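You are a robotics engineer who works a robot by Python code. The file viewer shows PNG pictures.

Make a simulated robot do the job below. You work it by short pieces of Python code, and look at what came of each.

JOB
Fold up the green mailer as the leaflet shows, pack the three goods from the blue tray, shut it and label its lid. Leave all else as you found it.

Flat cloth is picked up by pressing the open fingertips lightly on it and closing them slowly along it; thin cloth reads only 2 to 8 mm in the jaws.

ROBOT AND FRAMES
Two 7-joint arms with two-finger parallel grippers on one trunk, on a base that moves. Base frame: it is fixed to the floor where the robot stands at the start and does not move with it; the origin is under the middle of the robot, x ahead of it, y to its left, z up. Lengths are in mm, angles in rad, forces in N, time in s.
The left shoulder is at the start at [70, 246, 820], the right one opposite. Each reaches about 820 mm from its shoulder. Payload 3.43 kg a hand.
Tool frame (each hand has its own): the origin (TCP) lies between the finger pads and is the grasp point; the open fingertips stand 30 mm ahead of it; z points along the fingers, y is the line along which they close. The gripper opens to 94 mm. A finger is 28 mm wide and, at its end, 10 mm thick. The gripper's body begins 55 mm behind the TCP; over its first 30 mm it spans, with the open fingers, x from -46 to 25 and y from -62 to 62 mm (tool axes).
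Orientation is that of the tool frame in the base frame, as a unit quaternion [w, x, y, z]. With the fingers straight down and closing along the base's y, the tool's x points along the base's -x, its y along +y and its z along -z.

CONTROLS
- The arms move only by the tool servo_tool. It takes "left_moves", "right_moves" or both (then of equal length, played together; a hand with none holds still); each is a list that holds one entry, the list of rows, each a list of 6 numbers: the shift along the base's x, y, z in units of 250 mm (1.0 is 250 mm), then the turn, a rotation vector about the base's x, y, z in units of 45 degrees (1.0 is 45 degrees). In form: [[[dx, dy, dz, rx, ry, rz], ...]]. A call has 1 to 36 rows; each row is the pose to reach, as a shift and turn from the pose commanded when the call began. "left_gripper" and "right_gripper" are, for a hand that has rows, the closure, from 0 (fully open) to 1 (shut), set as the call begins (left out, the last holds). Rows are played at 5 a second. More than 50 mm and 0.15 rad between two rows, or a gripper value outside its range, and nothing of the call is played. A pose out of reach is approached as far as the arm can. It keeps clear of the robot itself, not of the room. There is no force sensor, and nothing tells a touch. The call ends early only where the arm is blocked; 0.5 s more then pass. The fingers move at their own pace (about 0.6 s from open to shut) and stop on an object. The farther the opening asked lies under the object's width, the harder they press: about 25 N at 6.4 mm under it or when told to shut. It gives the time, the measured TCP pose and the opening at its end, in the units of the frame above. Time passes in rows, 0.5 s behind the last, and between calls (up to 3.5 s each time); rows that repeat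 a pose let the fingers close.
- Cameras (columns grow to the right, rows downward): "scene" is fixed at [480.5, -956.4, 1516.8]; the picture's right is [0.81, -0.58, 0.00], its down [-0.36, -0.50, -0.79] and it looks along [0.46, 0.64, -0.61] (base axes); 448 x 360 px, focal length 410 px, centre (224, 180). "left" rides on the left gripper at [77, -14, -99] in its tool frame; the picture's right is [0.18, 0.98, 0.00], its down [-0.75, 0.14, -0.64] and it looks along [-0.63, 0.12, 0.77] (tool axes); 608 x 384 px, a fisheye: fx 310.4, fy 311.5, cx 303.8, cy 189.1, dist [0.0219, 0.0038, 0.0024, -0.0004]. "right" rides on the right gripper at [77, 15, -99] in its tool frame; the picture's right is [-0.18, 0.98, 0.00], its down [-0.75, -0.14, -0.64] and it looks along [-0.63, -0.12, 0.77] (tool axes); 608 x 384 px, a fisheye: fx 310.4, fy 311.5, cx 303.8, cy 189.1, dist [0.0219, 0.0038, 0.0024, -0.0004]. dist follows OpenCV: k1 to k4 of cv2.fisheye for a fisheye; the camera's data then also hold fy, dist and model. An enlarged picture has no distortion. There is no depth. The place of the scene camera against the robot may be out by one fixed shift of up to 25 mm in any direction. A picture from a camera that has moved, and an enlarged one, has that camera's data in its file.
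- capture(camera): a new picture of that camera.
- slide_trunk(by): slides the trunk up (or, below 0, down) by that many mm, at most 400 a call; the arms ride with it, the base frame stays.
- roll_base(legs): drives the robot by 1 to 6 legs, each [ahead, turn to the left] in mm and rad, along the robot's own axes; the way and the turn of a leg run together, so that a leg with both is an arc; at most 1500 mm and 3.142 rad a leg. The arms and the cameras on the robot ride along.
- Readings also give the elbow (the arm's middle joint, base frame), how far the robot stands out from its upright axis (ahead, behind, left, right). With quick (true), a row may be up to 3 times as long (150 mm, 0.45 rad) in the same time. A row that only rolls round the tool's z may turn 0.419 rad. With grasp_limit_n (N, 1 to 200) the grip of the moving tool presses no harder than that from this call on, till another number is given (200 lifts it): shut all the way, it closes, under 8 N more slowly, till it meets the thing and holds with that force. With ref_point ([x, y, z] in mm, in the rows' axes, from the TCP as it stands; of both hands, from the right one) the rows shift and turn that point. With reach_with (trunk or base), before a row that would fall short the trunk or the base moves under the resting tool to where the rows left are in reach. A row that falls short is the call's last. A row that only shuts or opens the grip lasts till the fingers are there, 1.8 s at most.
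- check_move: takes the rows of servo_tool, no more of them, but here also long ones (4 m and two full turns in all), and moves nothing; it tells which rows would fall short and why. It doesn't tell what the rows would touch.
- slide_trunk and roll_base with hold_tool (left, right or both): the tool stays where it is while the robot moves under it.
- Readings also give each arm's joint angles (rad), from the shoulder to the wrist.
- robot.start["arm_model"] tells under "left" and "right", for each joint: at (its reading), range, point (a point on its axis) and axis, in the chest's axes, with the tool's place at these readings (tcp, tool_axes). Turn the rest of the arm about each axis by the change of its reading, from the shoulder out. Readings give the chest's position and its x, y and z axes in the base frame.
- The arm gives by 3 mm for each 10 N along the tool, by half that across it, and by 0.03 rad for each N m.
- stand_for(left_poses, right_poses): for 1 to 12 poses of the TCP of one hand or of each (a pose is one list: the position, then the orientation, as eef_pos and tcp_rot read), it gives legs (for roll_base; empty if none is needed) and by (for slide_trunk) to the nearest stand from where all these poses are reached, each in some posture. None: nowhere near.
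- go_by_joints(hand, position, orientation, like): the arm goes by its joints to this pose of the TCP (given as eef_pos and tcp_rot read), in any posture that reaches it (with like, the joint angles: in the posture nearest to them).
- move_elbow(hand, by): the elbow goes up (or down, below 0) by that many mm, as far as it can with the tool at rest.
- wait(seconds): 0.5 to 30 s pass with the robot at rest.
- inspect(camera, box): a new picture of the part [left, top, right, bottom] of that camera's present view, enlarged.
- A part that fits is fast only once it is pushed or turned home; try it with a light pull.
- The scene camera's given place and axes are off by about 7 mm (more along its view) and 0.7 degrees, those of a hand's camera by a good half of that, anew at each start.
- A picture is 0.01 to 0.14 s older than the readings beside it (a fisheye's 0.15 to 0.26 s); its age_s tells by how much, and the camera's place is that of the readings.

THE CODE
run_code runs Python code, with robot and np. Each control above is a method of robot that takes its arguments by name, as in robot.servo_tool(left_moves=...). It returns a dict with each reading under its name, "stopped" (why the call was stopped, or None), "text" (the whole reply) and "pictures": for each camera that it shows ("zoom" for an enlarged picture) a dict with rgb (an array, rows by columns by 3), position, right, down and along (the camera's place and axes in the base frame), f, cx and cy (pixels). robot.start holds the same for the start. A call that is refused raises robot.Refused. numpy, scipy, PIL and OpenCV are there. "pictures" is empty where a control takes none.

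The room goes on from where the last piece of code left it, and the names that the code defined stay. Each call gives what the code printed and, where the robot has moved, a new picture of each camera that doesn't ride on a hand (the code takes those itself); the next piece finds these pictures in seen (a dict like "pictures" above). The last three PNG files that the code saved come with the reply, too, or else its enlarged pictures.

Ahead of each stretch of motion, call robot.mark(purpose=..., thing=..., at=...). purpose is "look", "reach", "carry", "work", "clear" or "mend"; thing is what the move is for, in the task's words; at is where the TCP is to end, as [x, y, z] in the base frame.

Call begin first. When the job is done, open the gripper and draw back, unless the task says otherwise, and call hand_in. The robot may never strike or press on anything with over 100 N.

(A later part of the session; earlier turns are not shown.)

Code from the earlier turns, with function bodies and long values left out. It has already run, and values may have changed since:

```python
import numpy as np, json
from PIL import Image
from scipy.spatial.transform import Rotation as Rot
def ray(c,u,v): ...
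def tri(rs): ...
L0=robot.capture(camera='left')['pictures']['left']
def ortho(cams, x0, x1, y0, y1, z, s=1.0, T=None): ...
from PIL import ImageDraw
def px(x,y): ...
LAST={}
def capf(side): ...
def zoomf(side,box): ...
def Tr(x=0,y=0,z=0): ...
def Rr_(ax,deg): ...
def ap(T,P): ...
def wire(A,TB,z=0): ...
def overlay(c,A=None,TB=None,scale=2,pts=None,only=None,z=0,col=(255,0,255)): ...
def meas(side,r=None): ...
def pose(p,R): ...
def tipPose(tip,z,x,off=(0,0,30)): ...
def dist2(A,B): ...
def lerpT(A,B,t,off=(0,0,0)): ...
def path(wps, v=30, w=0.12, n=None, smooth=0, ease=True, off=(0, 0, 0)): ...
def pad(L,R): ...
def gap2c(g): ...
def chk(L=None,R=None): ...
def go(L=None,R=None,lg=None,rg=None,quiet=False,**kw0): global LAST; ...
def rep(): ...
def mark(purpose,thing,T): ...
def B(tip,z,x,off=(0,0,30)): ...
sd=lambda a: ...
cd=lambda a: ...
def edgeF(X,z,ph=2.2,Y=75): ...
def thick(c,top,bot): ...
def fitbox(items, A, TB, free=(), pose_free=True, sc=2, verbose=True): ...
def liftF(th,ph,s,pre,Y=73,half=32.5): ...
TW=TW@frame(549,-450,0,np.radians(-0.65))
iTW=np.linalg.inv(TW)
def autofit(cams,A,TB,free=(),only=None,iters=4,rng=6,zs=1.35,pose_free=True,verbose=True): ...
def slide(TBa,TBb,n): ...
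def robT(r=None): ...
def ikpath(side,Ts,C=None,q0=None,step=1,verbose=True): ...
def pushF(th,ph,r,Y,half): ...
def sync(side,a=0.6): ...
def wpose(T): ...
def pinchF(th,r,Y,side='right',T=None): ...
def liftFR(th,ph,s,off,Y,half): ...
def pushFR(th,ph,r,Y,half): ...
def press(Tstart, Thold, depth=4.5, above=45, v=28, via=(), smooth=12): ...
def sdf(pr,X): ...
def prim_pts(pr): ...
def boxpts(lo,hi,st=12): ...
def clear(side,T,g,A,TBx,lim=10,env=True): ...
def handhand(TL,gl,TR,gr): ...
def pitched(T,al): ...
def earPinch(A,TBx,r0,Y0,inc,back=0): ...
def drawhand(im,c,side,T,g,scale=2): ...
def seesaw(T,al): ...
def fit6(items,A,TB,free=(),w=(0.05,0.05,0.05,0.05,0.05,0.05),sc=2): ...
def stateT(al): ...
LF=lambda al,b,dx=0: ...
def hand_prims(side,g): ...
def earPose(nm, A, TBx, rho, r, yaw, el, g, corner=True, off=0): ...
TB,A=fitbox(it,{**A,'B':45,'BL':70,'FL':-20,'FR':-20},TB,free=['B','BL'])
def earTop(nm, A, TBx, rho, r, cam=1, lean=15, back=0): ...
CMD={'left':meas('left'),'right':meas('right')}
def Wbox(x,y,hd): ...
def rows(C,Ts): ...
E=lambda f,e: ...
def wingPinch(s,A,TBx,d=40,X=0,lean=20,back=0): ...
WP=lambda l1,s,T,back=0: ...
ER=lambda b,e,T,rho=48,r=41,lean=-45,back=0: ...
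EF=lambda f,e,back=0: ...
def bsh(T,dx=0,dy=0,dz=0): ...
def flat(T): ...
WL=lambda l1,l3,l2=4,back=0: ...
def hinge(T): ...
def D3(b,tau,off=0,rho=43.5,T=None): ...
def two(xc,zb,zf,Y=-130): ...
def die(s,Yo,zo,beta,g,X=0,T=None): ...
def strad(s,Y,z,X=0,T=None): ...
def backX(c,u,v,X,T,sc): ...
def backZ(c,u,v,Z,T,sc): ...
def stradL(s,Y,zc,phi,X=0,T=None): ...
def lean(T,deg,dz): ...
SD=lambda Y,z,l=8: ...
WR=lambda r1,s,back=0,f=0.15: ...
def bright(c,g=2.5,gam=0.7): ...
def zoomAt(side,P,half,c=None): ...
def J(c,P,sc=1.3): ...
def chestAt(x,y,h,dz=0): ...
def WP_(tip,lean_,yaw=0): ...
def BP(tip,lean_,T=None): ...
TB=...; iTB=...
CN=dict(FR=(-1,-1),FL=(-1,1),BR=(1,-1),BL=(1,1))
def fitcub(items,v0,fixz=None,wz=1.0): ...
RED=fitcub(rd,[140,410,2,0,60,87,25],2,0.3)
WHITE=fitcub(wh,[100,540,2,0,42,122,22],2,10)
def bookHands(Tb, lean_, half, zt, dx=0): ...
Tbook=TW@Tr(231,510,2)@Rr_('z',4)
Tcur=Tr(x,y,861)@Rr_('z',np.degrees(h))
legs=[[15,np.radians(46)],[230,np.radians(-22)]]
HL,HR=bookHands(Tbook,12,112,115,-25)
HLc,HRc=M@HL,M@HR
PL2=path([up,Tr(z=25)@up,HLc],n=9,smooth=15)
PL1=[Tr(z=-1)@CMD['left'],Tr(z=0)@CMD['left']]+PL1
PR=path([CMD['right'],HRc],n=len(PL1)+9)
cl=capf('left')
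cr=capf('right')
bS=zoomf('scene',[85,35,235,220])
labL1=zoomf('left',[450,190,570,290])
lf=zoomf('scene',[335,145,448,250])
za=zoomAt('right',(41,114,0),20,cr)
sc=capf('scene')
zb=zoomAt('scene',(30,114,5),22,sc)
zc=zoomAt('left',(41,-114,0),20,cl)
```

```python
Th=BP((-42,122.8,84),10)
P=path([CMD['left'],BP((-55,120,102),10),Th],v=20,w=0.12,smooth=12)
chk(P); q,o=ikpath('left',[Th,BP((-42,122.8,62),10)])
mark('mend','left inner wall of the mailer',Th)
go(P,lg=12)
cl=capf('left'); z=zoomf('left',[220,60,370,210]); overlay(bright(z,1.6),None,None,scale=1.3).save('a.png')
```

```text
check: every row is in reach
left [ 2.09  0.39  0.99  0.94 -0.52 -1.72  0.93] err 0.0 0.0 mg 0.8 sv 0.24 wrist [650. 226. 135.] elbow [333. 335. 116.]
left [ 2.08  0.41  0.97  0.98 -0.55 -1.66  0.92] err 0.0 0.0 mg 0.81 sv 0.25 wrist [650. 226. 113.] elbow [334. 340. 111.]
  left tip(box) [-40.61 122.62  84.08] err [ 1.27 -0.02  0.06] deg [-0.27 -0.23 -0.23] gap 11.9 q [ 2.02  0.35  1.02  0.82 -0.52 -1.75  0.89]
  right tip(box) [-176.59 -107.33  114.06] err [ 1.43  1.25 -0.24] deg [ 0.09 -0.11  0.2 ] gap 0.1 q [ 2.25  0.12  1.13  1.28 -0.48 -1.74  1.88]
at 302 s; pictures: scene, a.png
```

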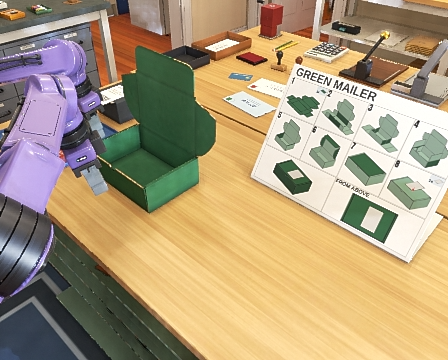

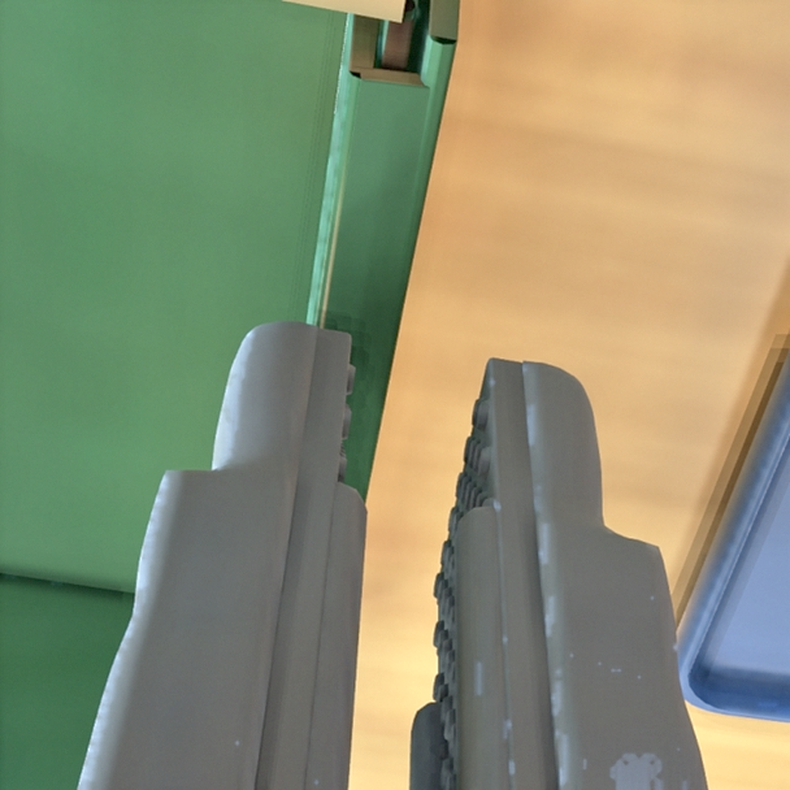

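```python
Tp=BP((-41,123,63),10)
mark('mend','left inner wall of the mailer',Tp)
go([BP((-42+min(1,i*0.2),123,z),10) for i,z in enumerate((80,77,74,71,68,65.5,63))])
cr=capf('right'); za=zoomAt('right',(41,114,0),20,cr); overlay(bright(za,2.5),None,None,scale=1.3).save('a.png')
z=zoomf('left',[220,60,370,210]); overlay(bright(z,1.6),None,None,scale=1.3).save('b.png')
```

```text
left tip(box) [-40.06 122.16  75.75] err [ 0.43 -0.46 12.66] deg [-0.68 -1.   -0.26] gap 11.7 q [ 2.02  0.36  1.01  0.84 -0.54 -1.7   0.88]
  right tip(box) [-178.02 -108.54  114.79] err [-0.13  0.02  0.46] deg [ 0.13 -0.37  0.21] gap 0.1 q [ 2.25  0.12  1.12  1.29 -0.48 -1.74  1.88]
at 304 s; pictures: scene, a.png, b.png
```

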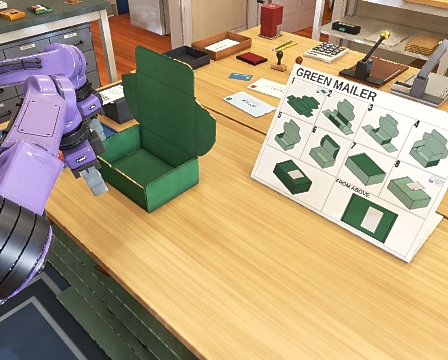

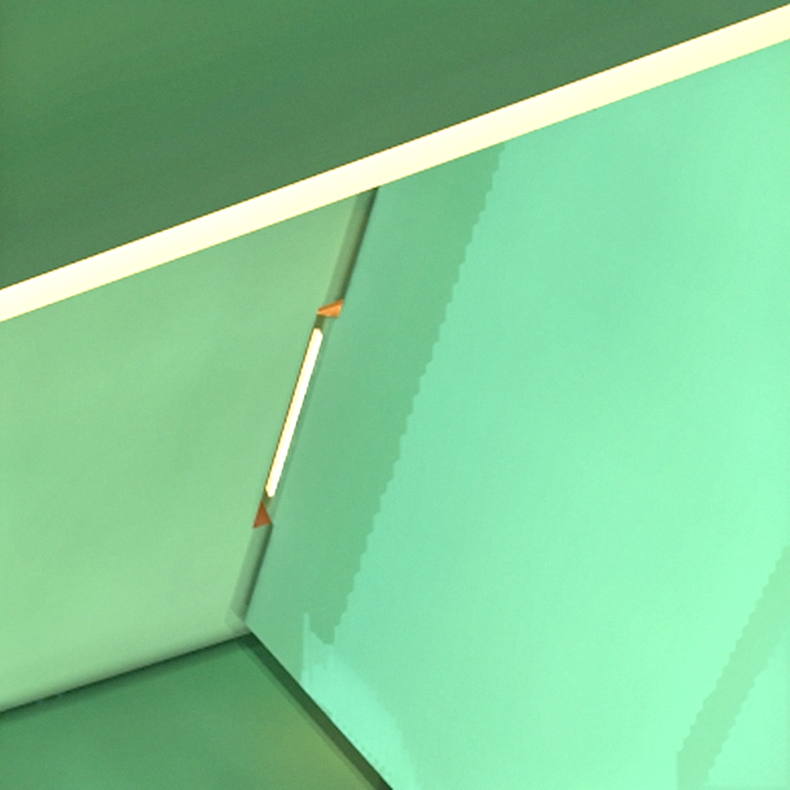

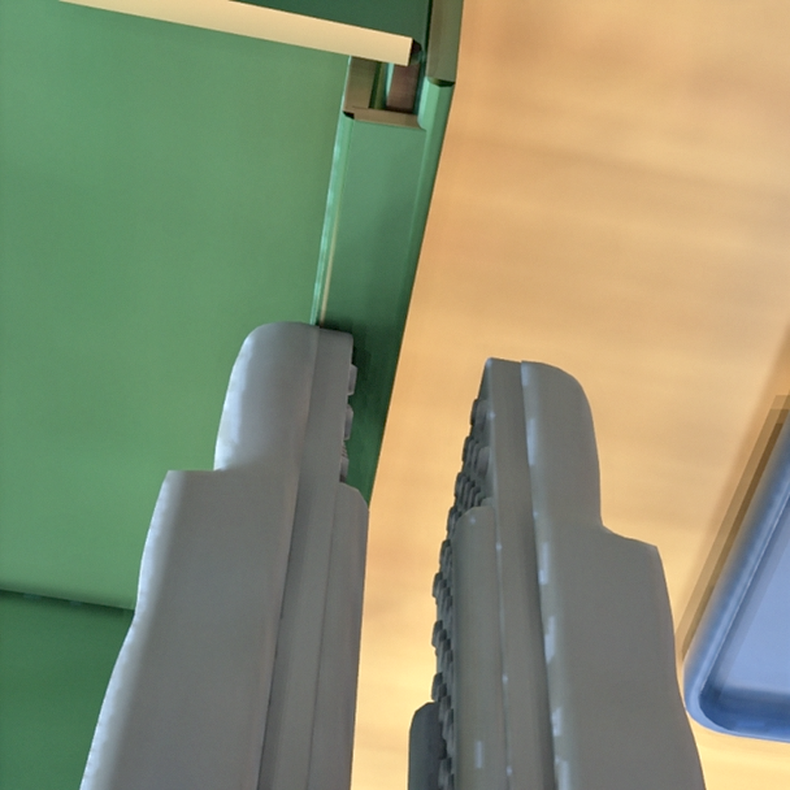

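```python
zs_=zoomf('left',[270,55,320,105]); overlay(bright(zs_,1.6),None,None,scale=1.3).save('a.png')
print(ap(iTB,zs_['position']))
sc=capf('scene'); zb=zoomAt('scene',(30,114,5),22,sc); overlay(bright(zb,1.5),None,None,scale=2).save('b.png')
zr=zoomAt('right',(-76,117,74),20,cr); overlay(bright(zr,1.6),None,None,scale=1.3).save('c.png')
```

```text
[-146.15  112.11  192.71]
at 304 s; pictures: a.png, b.png, c.png
```

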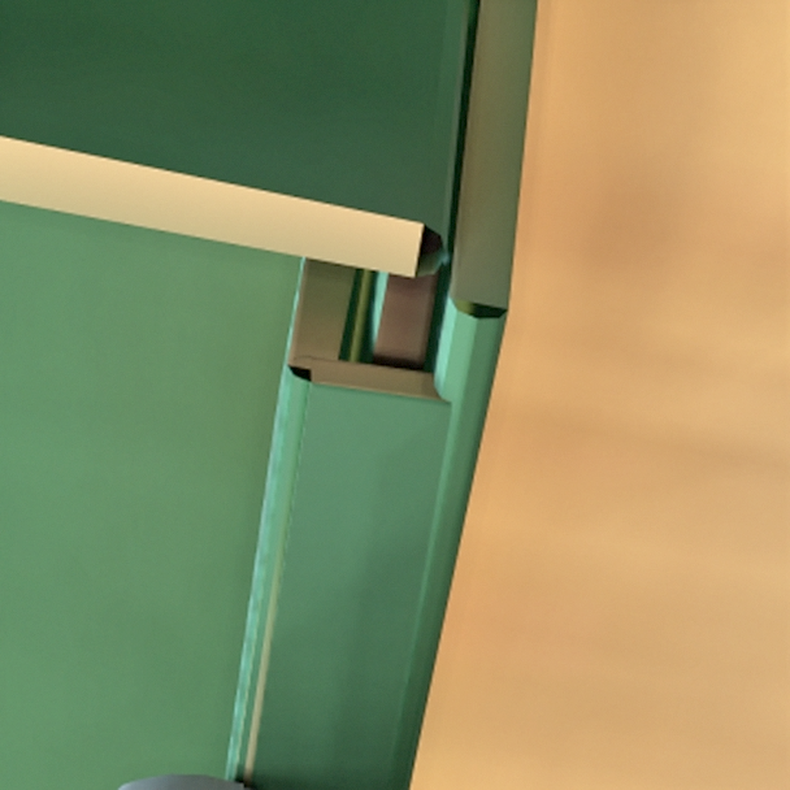

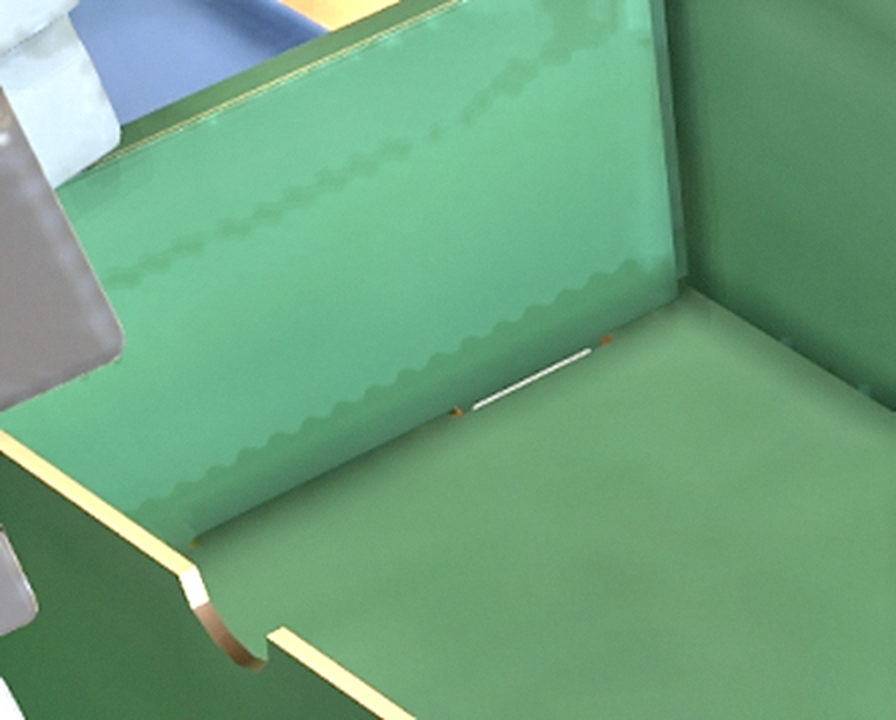

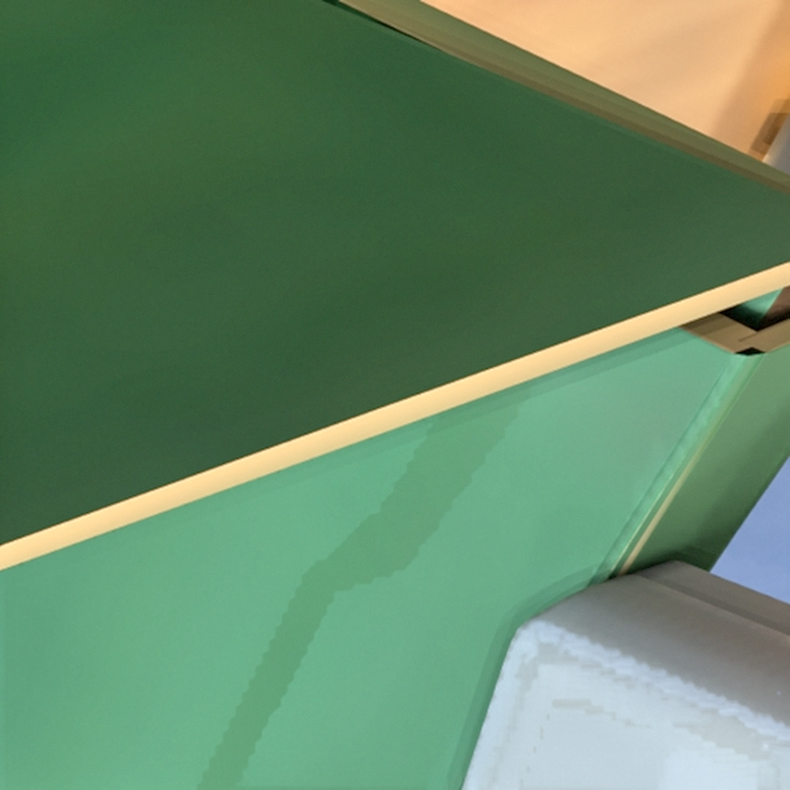

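```python
for u,v in [(311,382),(440,401),(310,360),(433,378)]: print(backX(zs_,u,v,-76.2,TB,1.3).round(2))
for u,v in [(0,137),(421,223),(0,201),(415,276)]: print('F',backX(zs_,u,v,-82.5,TB,1.3).round(2))
```

```text
[-76.2  111.45  72.77]
[-76.2  117.2   72.35]
[-76.2  111.26  70.99]
[-76.2  116.78  70.56]
F [-82.5   96.87  68.88]
F [-82.5  115.15  69.26]
F [-82.5   97.65  74.17]
F [-82.5  115.16  73.8 ]
at 304 s; pictures: none, as the robot has not moved
```

```python
go([BP((-40.6,123,z),10) for z in (60.5,58.3)])
cr=capf('right'); za=zoomAt('right',(41,114,0),20,cr); overlay(bright(za,2.5),None,None,scale=1.3).save('a.png')
zb=zoomAt('scene',(30,114,5),22,sc); overlay(bright(zb,1.5),None,None,scale=2).save('b.png')
zs_=zoomf('left',[270,55,320,105]); overlay(bright(zs_,1.6),None,None,scale=1.3).save('c.png')
```

```text
left tip(box) [-40.05 122.11  75.28] err [-0.07 -0.44 16.86] deg [-0.82 -1.22 -0.27] gap 11.7 q [ 2.02  0.36  1.01  0.84 -0.54 -1.69  0.87]
  right tip(box) [-178.76 -109.21  114.69] err [-0.87 -0.65  0.36] deg [ 0.13 -0.37  0.21] gap 0.1 q [ 2.25  0.12  1.12  1.29 -0.48 -1.74  1.88]
at 305 s; pictures: scene, a.png, b.png, c.png
```

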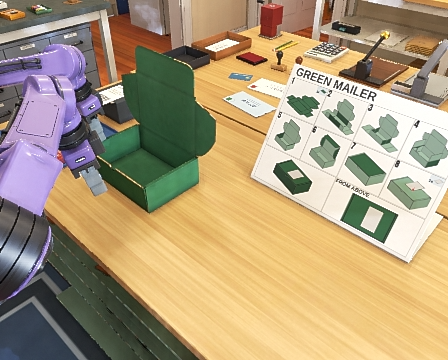

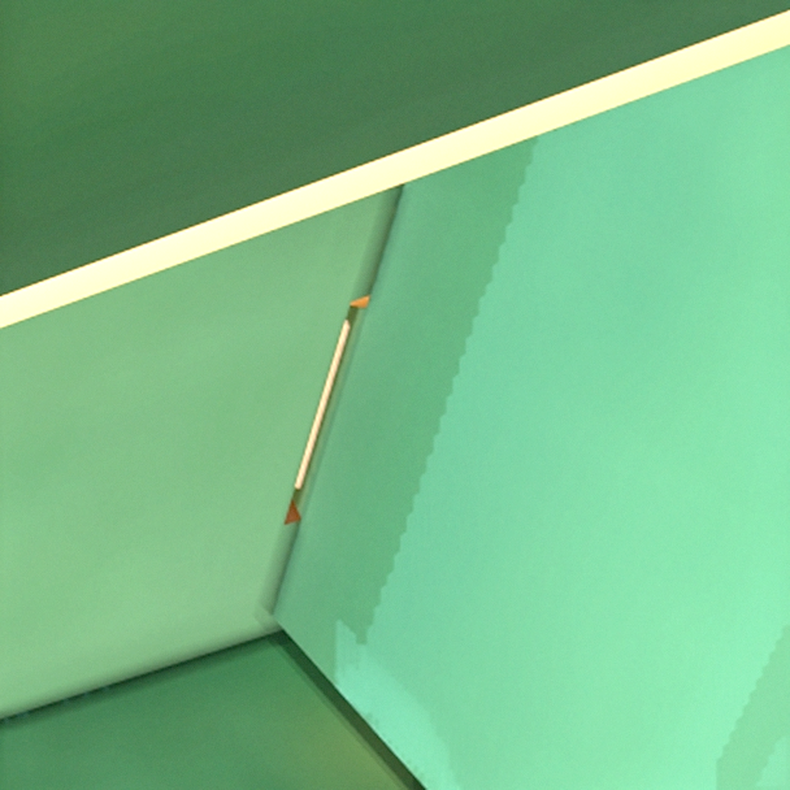

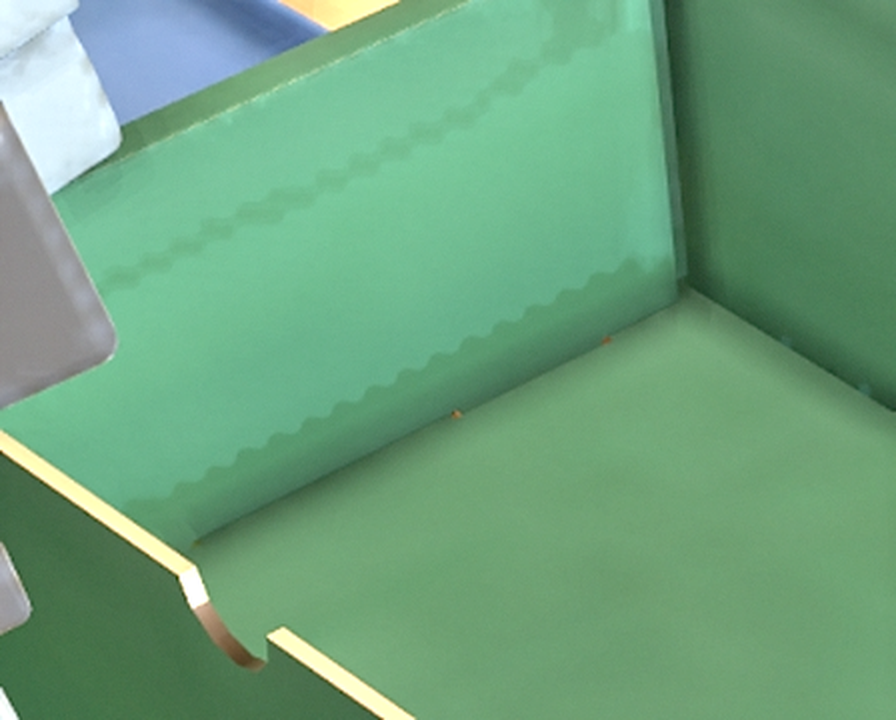

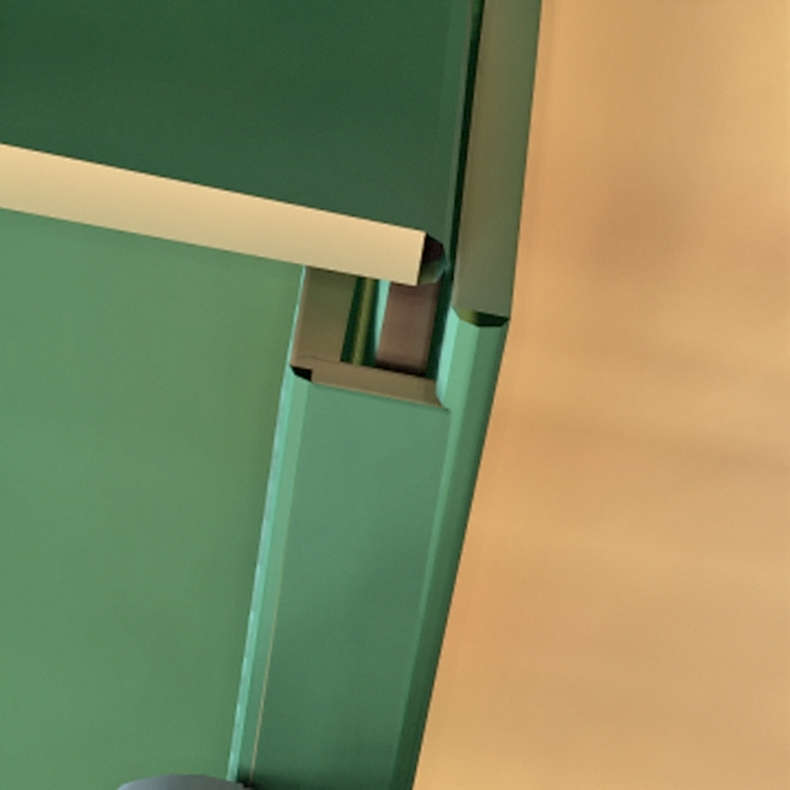

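```python
P=[BP((-41,123,66),10),BP((-41.5,123,74),10)]+path([BP((-41.5,123,74),10),BP((-44,123,98),10),HLc],v=20,w=0.12,smooth=12)
mark('clear','left side wall of the mailer',HLc)
go(P[:3],quiet=True); go(P[3:],lg=0)
cr=capf('right'); za=zoomAt('right',(41,114,0),20,cr); overlay(bright(za,2.5),None,None,scale=1.3).save('a.png')
zb=zoomAt('scene',(30,114,5),22,sc); overlay(bright(zb,1.5),None,None,scale=2).save('b.png')
cl=capf('left'); zc=zoomAt('left',(41,-114,0),20,cl); overlay(bright(zc,3),None,None,scale=1.3).save('c.png')
```

```text
left tip(box) [-99.96 101.67 113.25] err [ 1.97 -0.46 -1.04] deg [ 0.27 -0.06 -0.25] gap 0.0 q [ 2.17  0.56  1.08  1.24 -0.57 -1.71  0.73]
  right tip(box) [-175.13 -108.03  112.98] err [ 2.83  0.57 -1.34] deg [ 0.05 -0.23  0.19] gap 0.1 q [ 2.25  0.12  1.12  1.29 -0.49 -1.74  1.88]
at 308 s; pictures: scene, a.png, b.png, c.png
```

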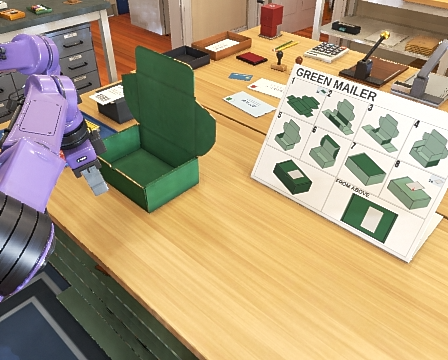

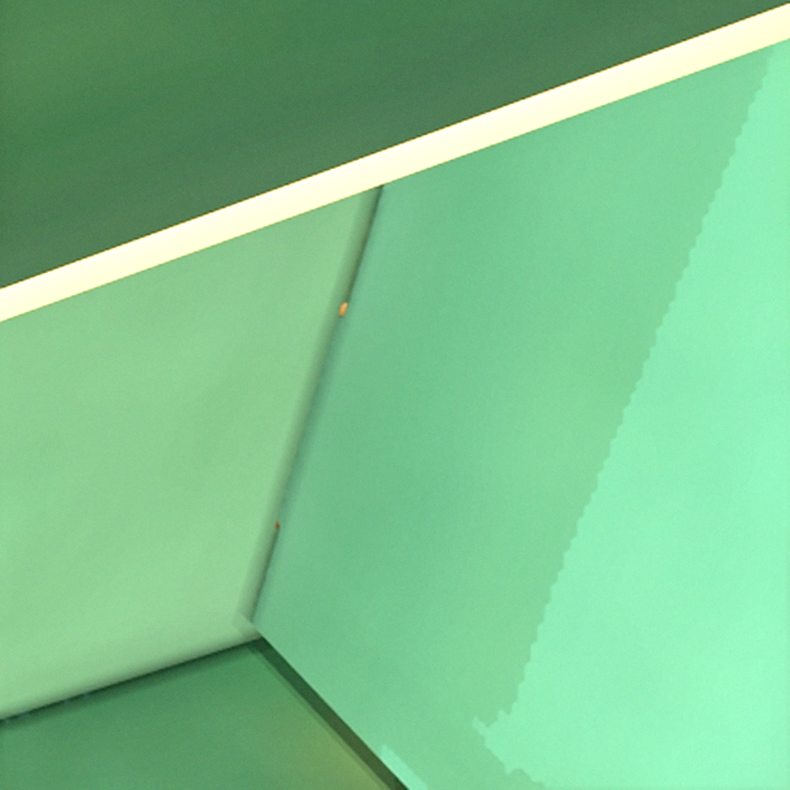

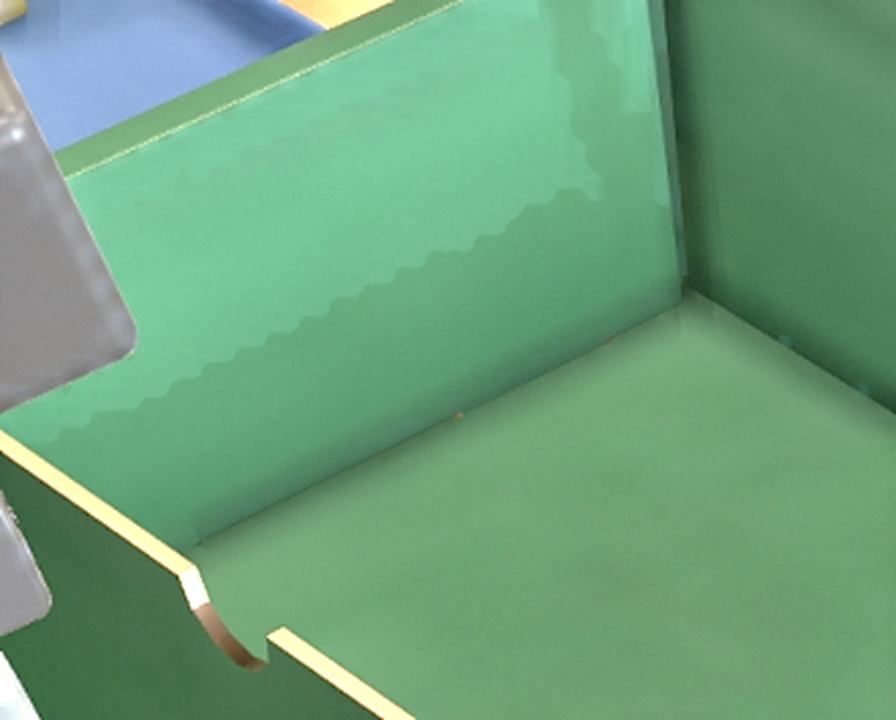

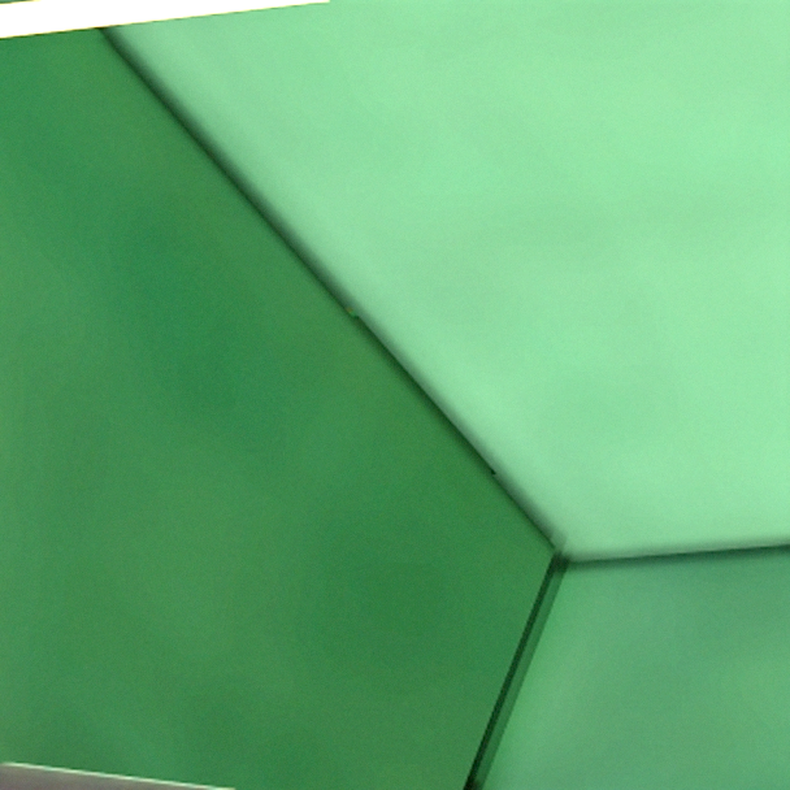

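```python
pts=[]
for hh in np.linspace(0,46,6):
    Tt=Tcur@Tr(15)@Rr_('z',hh)@np.linalg.inv(Tcur)
    pts+= [ap(Tt,ap(HLc,(0,0,30))),ap(Tt,LAST['left_elbow'])]
print(ap(iTW,pts).round()[-2:])
overlay(L0,None,None,scale=1.6).save('a.png')
```

```text
[[-186.  627.  117.]
 [-531.  516.  296.]]
at 308 s; pictures: a.png
```

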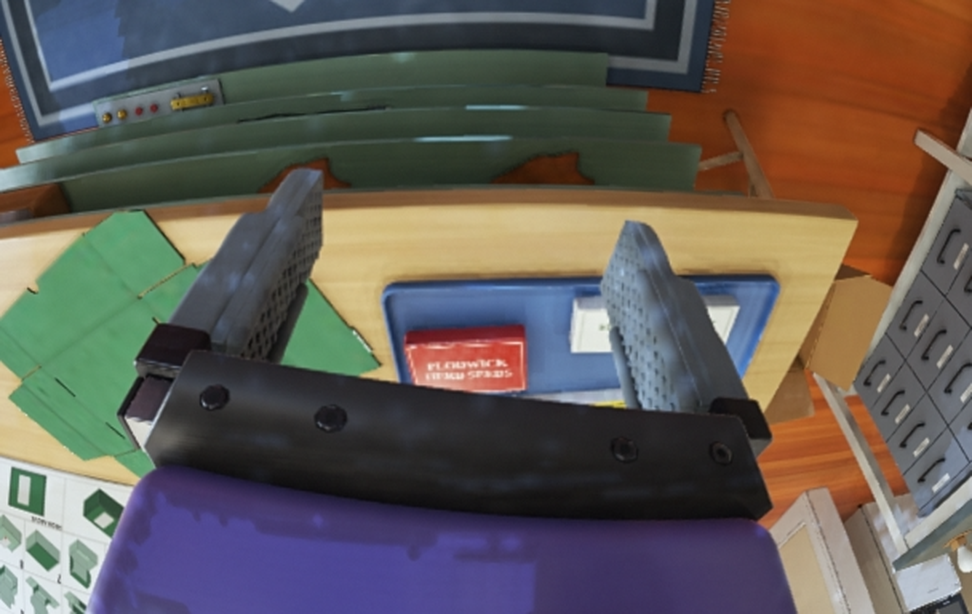

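```python
Tc_before=robT()
mark('reach','yellow book',HL)
r=robot.roll_base(legs=[[float(a),float(b)] for a,b in legs]); LAST=r; print(r['stopped']); print(r['text'])
for s in ('left','right'): CMD[s]=meas(s)
x,y,h=LAST['robot x, y, heading']; Tcur=Tr(x,y,861)@Rr_('z',np.degrees(h)); print(wpose(Tcur))
for s in ('left','right'): print(ap(np.linalg.inv(Tbook),ap(meas(s),(0,0,30))), np.degrees(Rot.from_matrix(meas(s)[:3,:3]@HL[:3,:3].T).as_rotvec()))
cl=capf('left'); cr=capf('right')
def cubpts(v,T=None):
    T=TW@Tr(v[0],v[1],v[2])@Rr_('z',v[3]); return ap(T,[(a*v[4]/2,b*v[5]/2,c*v[6]) for a,b in CN.values() for c in (0,1)])
BOOK=np.array([231,510,2,4,108,170,12.7])
allp=np.vstack([cubpts(v) for v in (BOOK,RED,WHITE)])
overlay(cl,None,None,scale=1.6,pts=allp).save('a.png'); overlay(cr,None,None,scale=1.6,pts=allp).save('b.png')
```

```text
None
time_s: 313.0
left_eef_pos: [697.1, 323.4, 1011.2]
left_tcp_rot: [0.104, -0.135, 0.985, 0.013]
left_finger_gap: 0.0
left_joint angles: [2.213, 0.604, 1.096, 1.319, -0.581, -1.716, 0.78]
left_elbow: [329.5, 278.4, 1156.3]
right_eef_pos: [756.2, 108.8, 1011.2]
right_tcp_rot: [0.104, -0.136, 0.985, 0.014]
right_finger_gap: 0.1
right_joint angles: [2.299, 0.141, 1.129, 1.353, -0.476, -1.733, 1.913]
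right_elbow: [719.6, -239.7, 1198.9]
trunk travel left (down, up): [-596.0, 244.0]
robot x, y, heading: [324.3, -200.2, 0.626]
stands out: [643.0, 272.0, 468.0, 334.0]
chest position: [325.2, -199.0, 1022.1]
chest axes: [[0.8121, 0.5835, 0.0001], [-0.5835, 0.8121, -0.0007], [-0.0005, 0.0005, 1.0]]
(array([-274.2,  185.1,    0. ]), 24.82)
[-24.36 119.95 118.86] [-0.13 -0.07  0.54]
[ -23.   -102.57  118.86] [-0.03 -0.06  0.67]
at 313 s; pictures: scene, a.png, b.png
```

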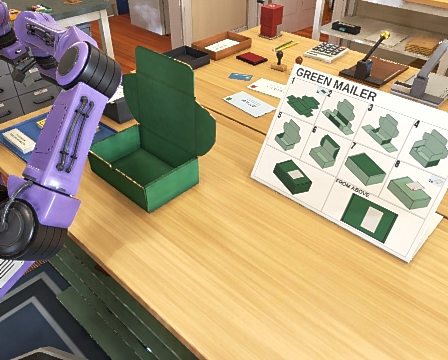

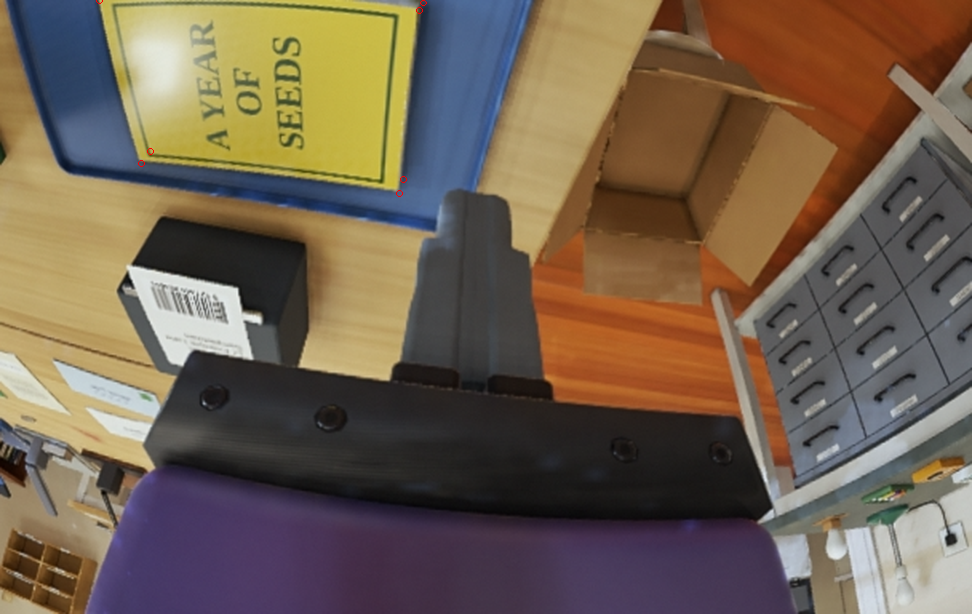

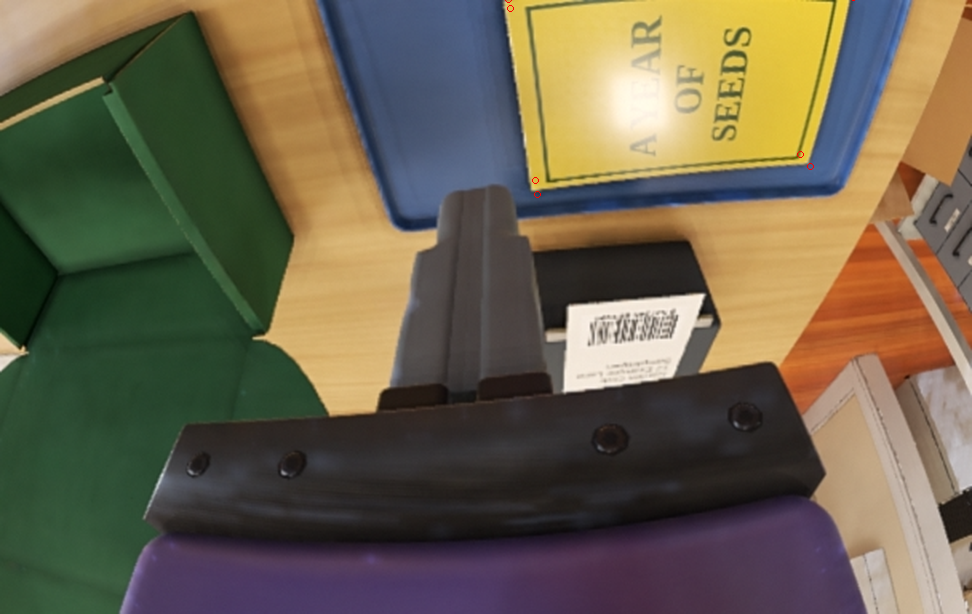

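```python
bL=zoomf('left',[50,0,280,135]); bR=zoomf('right',[300,0,545,135])
overlay(bL,None,None,scale=1.6).save('a.png'); overlay(bR,None,None,scale=1.6).save('b.png')
lbL=zoomf('left',[65,125,205,240]); lbR=zoomf('right',[325,140,465,255])
im=Image.new('RGB',(1216,608)); im.paste(Image.fromarray(lbL['rgb']),(0,0)); im.paste(Image.fromarray(lbR['rgb']),(608,0)); im.save('c.png'); print(lbL['rgb'].shape,lbR['rgb'].shape,bL['rgb'].shape)
```

```text
(608, 608, 3) (608, 608, 3) (608, 608, 3)
at 313 s; pictures: a.png, b.png, c.png
```

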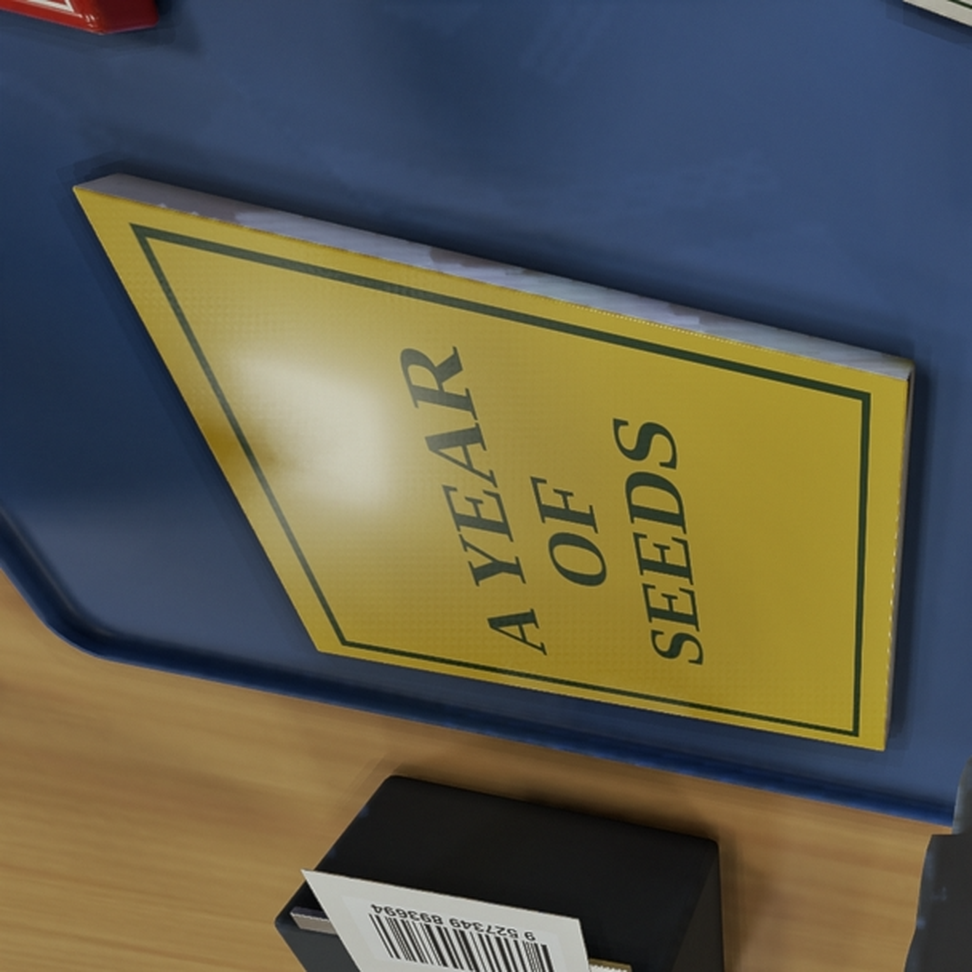

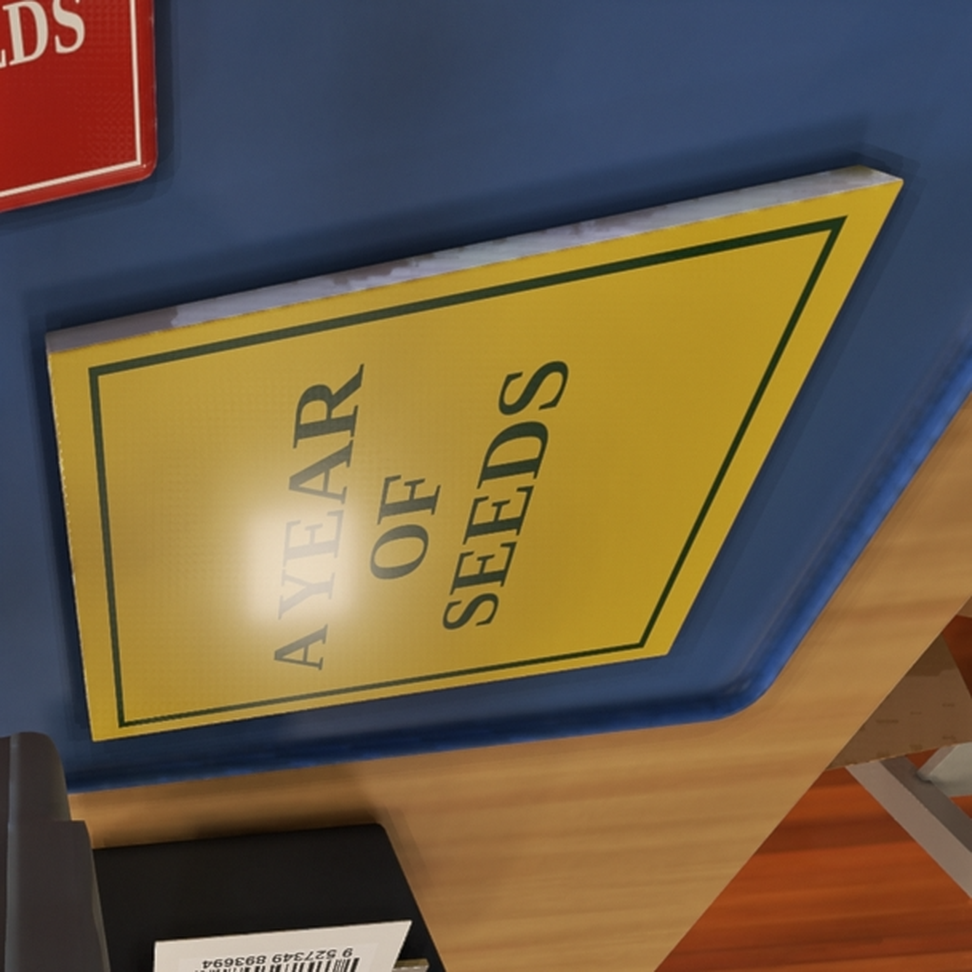

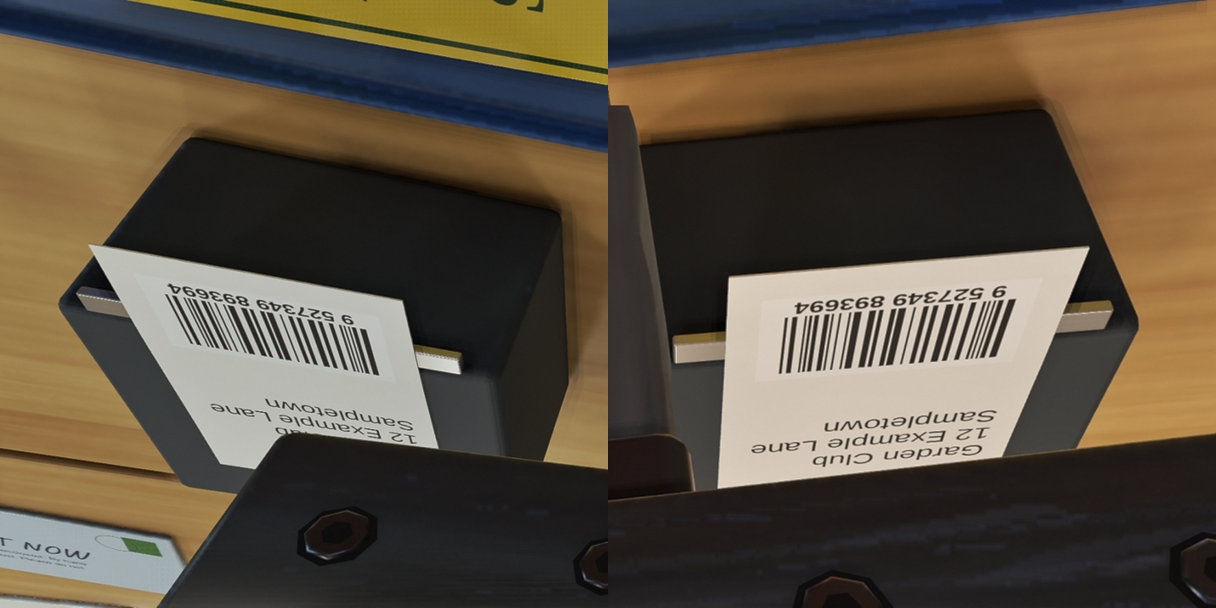

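```python
iL=[(bL,1.6,(74,187),'FR',1),(bL,1.6,(117,173),'FR',0),(bL,1.6,(908,379),'FL',1),(bL,1.6,(914,361),'FL',0),(bL,1.6,(884,751),'BL',1),(bL,1.6,(318,651),'BR',1)]
iR=[(bR,1.6,(50,353),'FR',1),(bR,1.6,(46,334),'FR',0),(bR,1.6,(904,180),'FL',1),(bR,1.6,(863,166),'FL',0),(bR,1.6,(667,654),'BL',1),(bR,1.6,(93,741),'BR',1)]
BOOK=fitcub(iL+iR,BOOK)
fitcub(iL,BOOK,2,10); fitcub(iR,BOOK,2,10)
def tri2(*a):
    P,e=tri([ray(c,u/s,v/s) for c,s,u,v in a]); return ap(iTW,P).round(1),np.round(e,1)
print('lab FR',tri2((lbL,1,89,245),(lbR,1,729-608,277),(labL1,1.5,280,345)))
print('lab FR now',tri2((lbL,1,89,245),(lbR,1,729-608,277)))
print('lab FL',tri2((lbL,1,403,300),(lbR,1,1089-608,247),(labL1,1.5,682,327)))
print('lab FL now',tri2((lbL,1,403,300),(lbR,1,1089-608,247)))
print('lab BR',tri2((lbL,1,220,463),(labL1,1.5,127,554)))
print('bar R',tri2((lbL,1,77,294),(lbR,1,673-608,345)),'bar L',tri2((lbL,1,461,360),(lbR,1,1111-608,311)))
print('disp foot R',backZ(lbL,192,138,0,TW,1).round(1),'L',tri2((lbL,1,560,212),(lbR,1,1048-608,111)))
```

```text
x,y,z0,yaw,dx,dy,h [229.5 508.7   0.6   3.7 108.5 170.6  12.5] res [1.  0.8 0.5 0.8 0.3 0.4 1.  0.9 0.6 0.6 0.4 0.7]
x,y,z0,yaw,dx,dy,h [229.2 509.3   2.    3.7 107.5 169.1  12.5] res [0.2 0.  0.2 0.1 0.1 0.2]
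x,y,z0,yaw,dx,dy,h [228.1 507.9   2.    3.6 108.1 170.   12.6] res [0.2 0.  0.1 0.1 0.2 0.2]
lab FR (array([324.4, 439.5,  69.2]), array([0.4, 0.6, 0.4]))
lab FR now (array([323.5, 439.9,  69.9]), array([0.2, 0.2]))
lab FL (array([324. , 516.6,  69.5]), array([0.4, 1. , 0.9]))
lab FL now (array([322.4, 516.9,  70.5]), array([0.2, 0.2]))
lab BR (array([439.1, 438.8,  69.7]), array([0.2, 0.2]))
bar R (array([348.7, 427.5,  69.4]), array([0.1, 0.1])) bar L (array([348.4, 528.8,  69.8]), array([0.4, 0.4]))
disp foot R [352.8 422.8  -0. ] L (array([356.3, 537.6,  -2.9]), array([0.3, 0.3]))
at 313 s; pictures: none, as the robot has not moved
```

```python
Tbook=TW@Tr(229.3,508.7,1.3)@Rr_('z',3.7); iTk=np.linalg.inv(Tbook)
zr=zoomf('left',[230,0,370,140]); overlay(bright(zr,1.5),None,None,scale=1.5).save('a.png')
img=ortho([cl],-70,90,40,160,0,6,Tbook); im=Image.fromarray(img); D=ImageDraw.Draw(im)
for Y in range(90,150,10): D.line([((160-Y)*6,500),((160-Y)*6,580)],fill=(255,0,0)); D.text(((160-Y)*6-8,585),str(Y))
im.save('b.png')
for u,v in [(972,400),(870,555),(790,670)]: print(backZ(bR,u,v,11,Tbook,1.6).round(1))
```

```text
[ -6.9 128.6  11. ]
[ 31.5 128.2  11. ]
[ 68.  126.5  11. ]
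at 313 s; pictures: a.png, b.png
```

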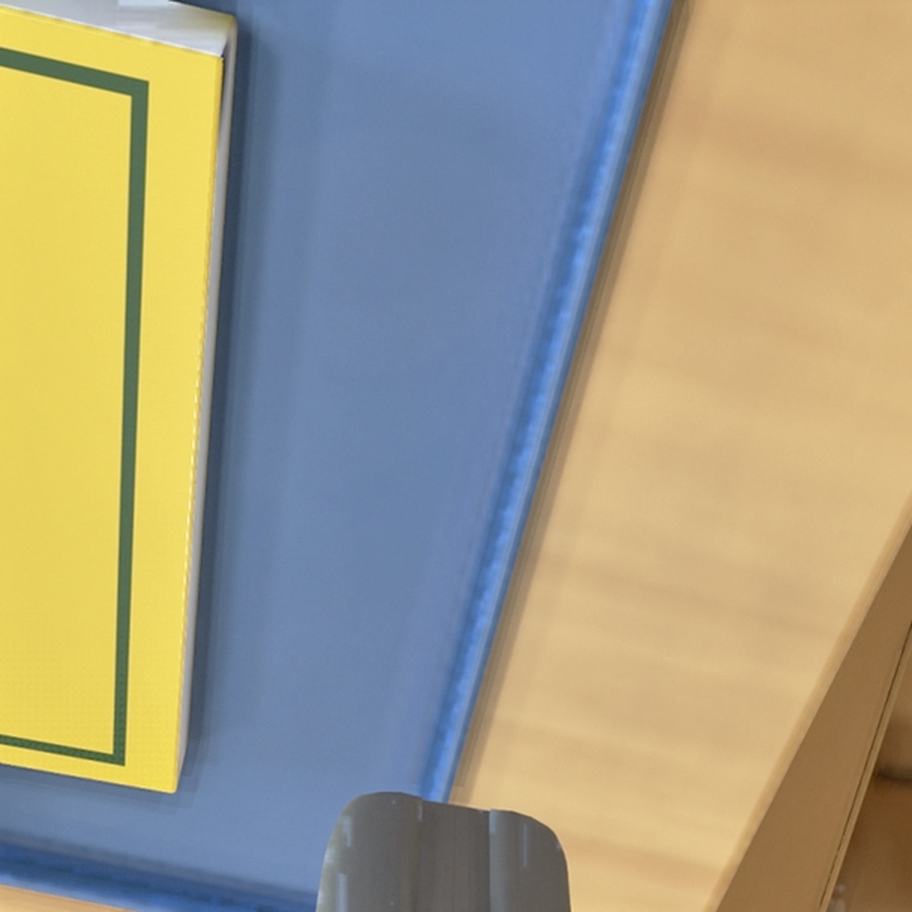

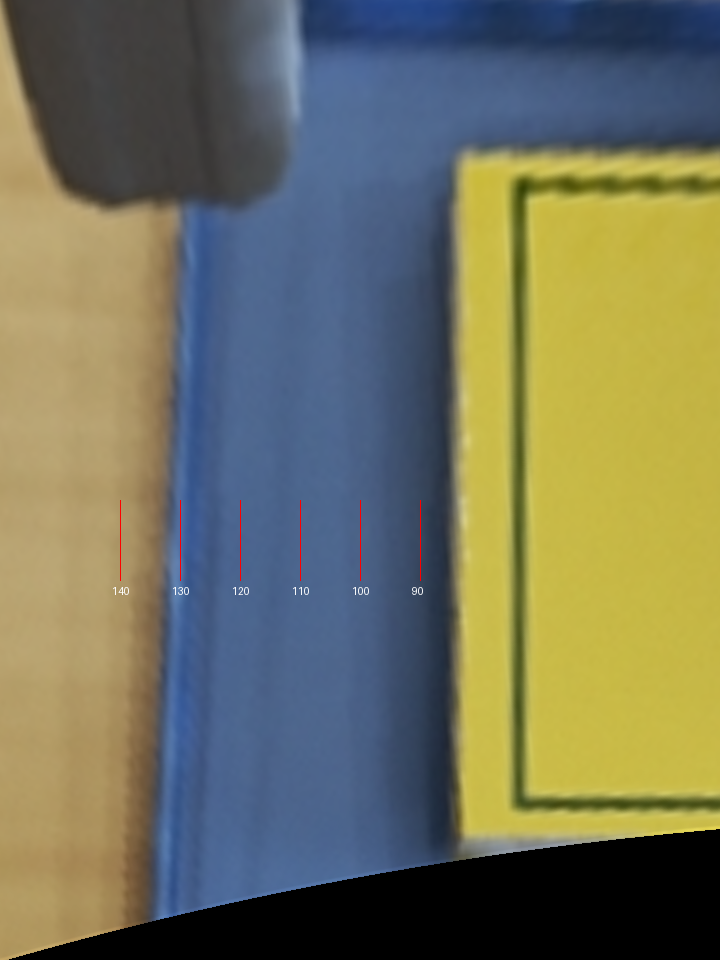

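```python
LN=8
G1=bookHands(Tbook,LN,101,2.7); G0=bookHands(Tbook,LN,103,30,-3); G05=bookHands(Tbook,LN,101,9)
PP=[path([CMD[s],G0[i],G05[i]],n=7,smooth=14)+[lerpT(G05[i],G1[i],0.6),G1[i]] for i,s in enumerate(('left','right'))]
chk(*PP); print([handhand(a,0,b,0) for a,b in zip(*PP)])
mark('reach','yellow book',G1[0])
go(*PP,quiet=True)
def repT(T):
    iT=np.linalg.inv(T); Rb=T[:3,:3].T
    for s in ('left','right'):
        Mx=meas(s); C=CMD[s]
        print(' ',s,'tip',ap(iT,ap(Mx,(0,0,30))).round(1),'err',(Rb@(Mx[:3,3]-C[:3,3])).round(1),'deg',np.degrees(Rb@Rot.from_matrix(Mx[:3,:3]@C[:3,:3].T).as_rotvec()).round(1),'gap',LAST[s+'_finger_gap'],'q',np.round(LAST[s+'_joint angles'],2))
repT(Tbook)
cl=capf('left'); cr=capf('right')
allp=cubpts(BOOK)
overlay(cl,None,None,scale=1.6,pts=allp).save('a.png'); overlay(cr,None,None,scale=1.6,pts=allp).save('b.png')
```

```text
check: every row is in reach
[105, 102, 99, 95, 92, 89, 87, 87, 87]
  left tip [-2.8 99.6  3.9] err [-2.8 -1.4  1.2] deg [ 0.1  0.  -0.2] gap 0.0 q [ 2.02  0.52  1.04  1.31 -0.71 -1.52  0.73]
  right tip [  -1.4 -103.7    4.3] err [-1.5 -2.8  1.6] deg [ 0.1 -0.2 -0.3] gap 0.1 q [ 2.1   0.14  1.04  1.38 -0.65 -1.51  1.86]
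at 316 s; pictures: scene, a.png, b.png
```

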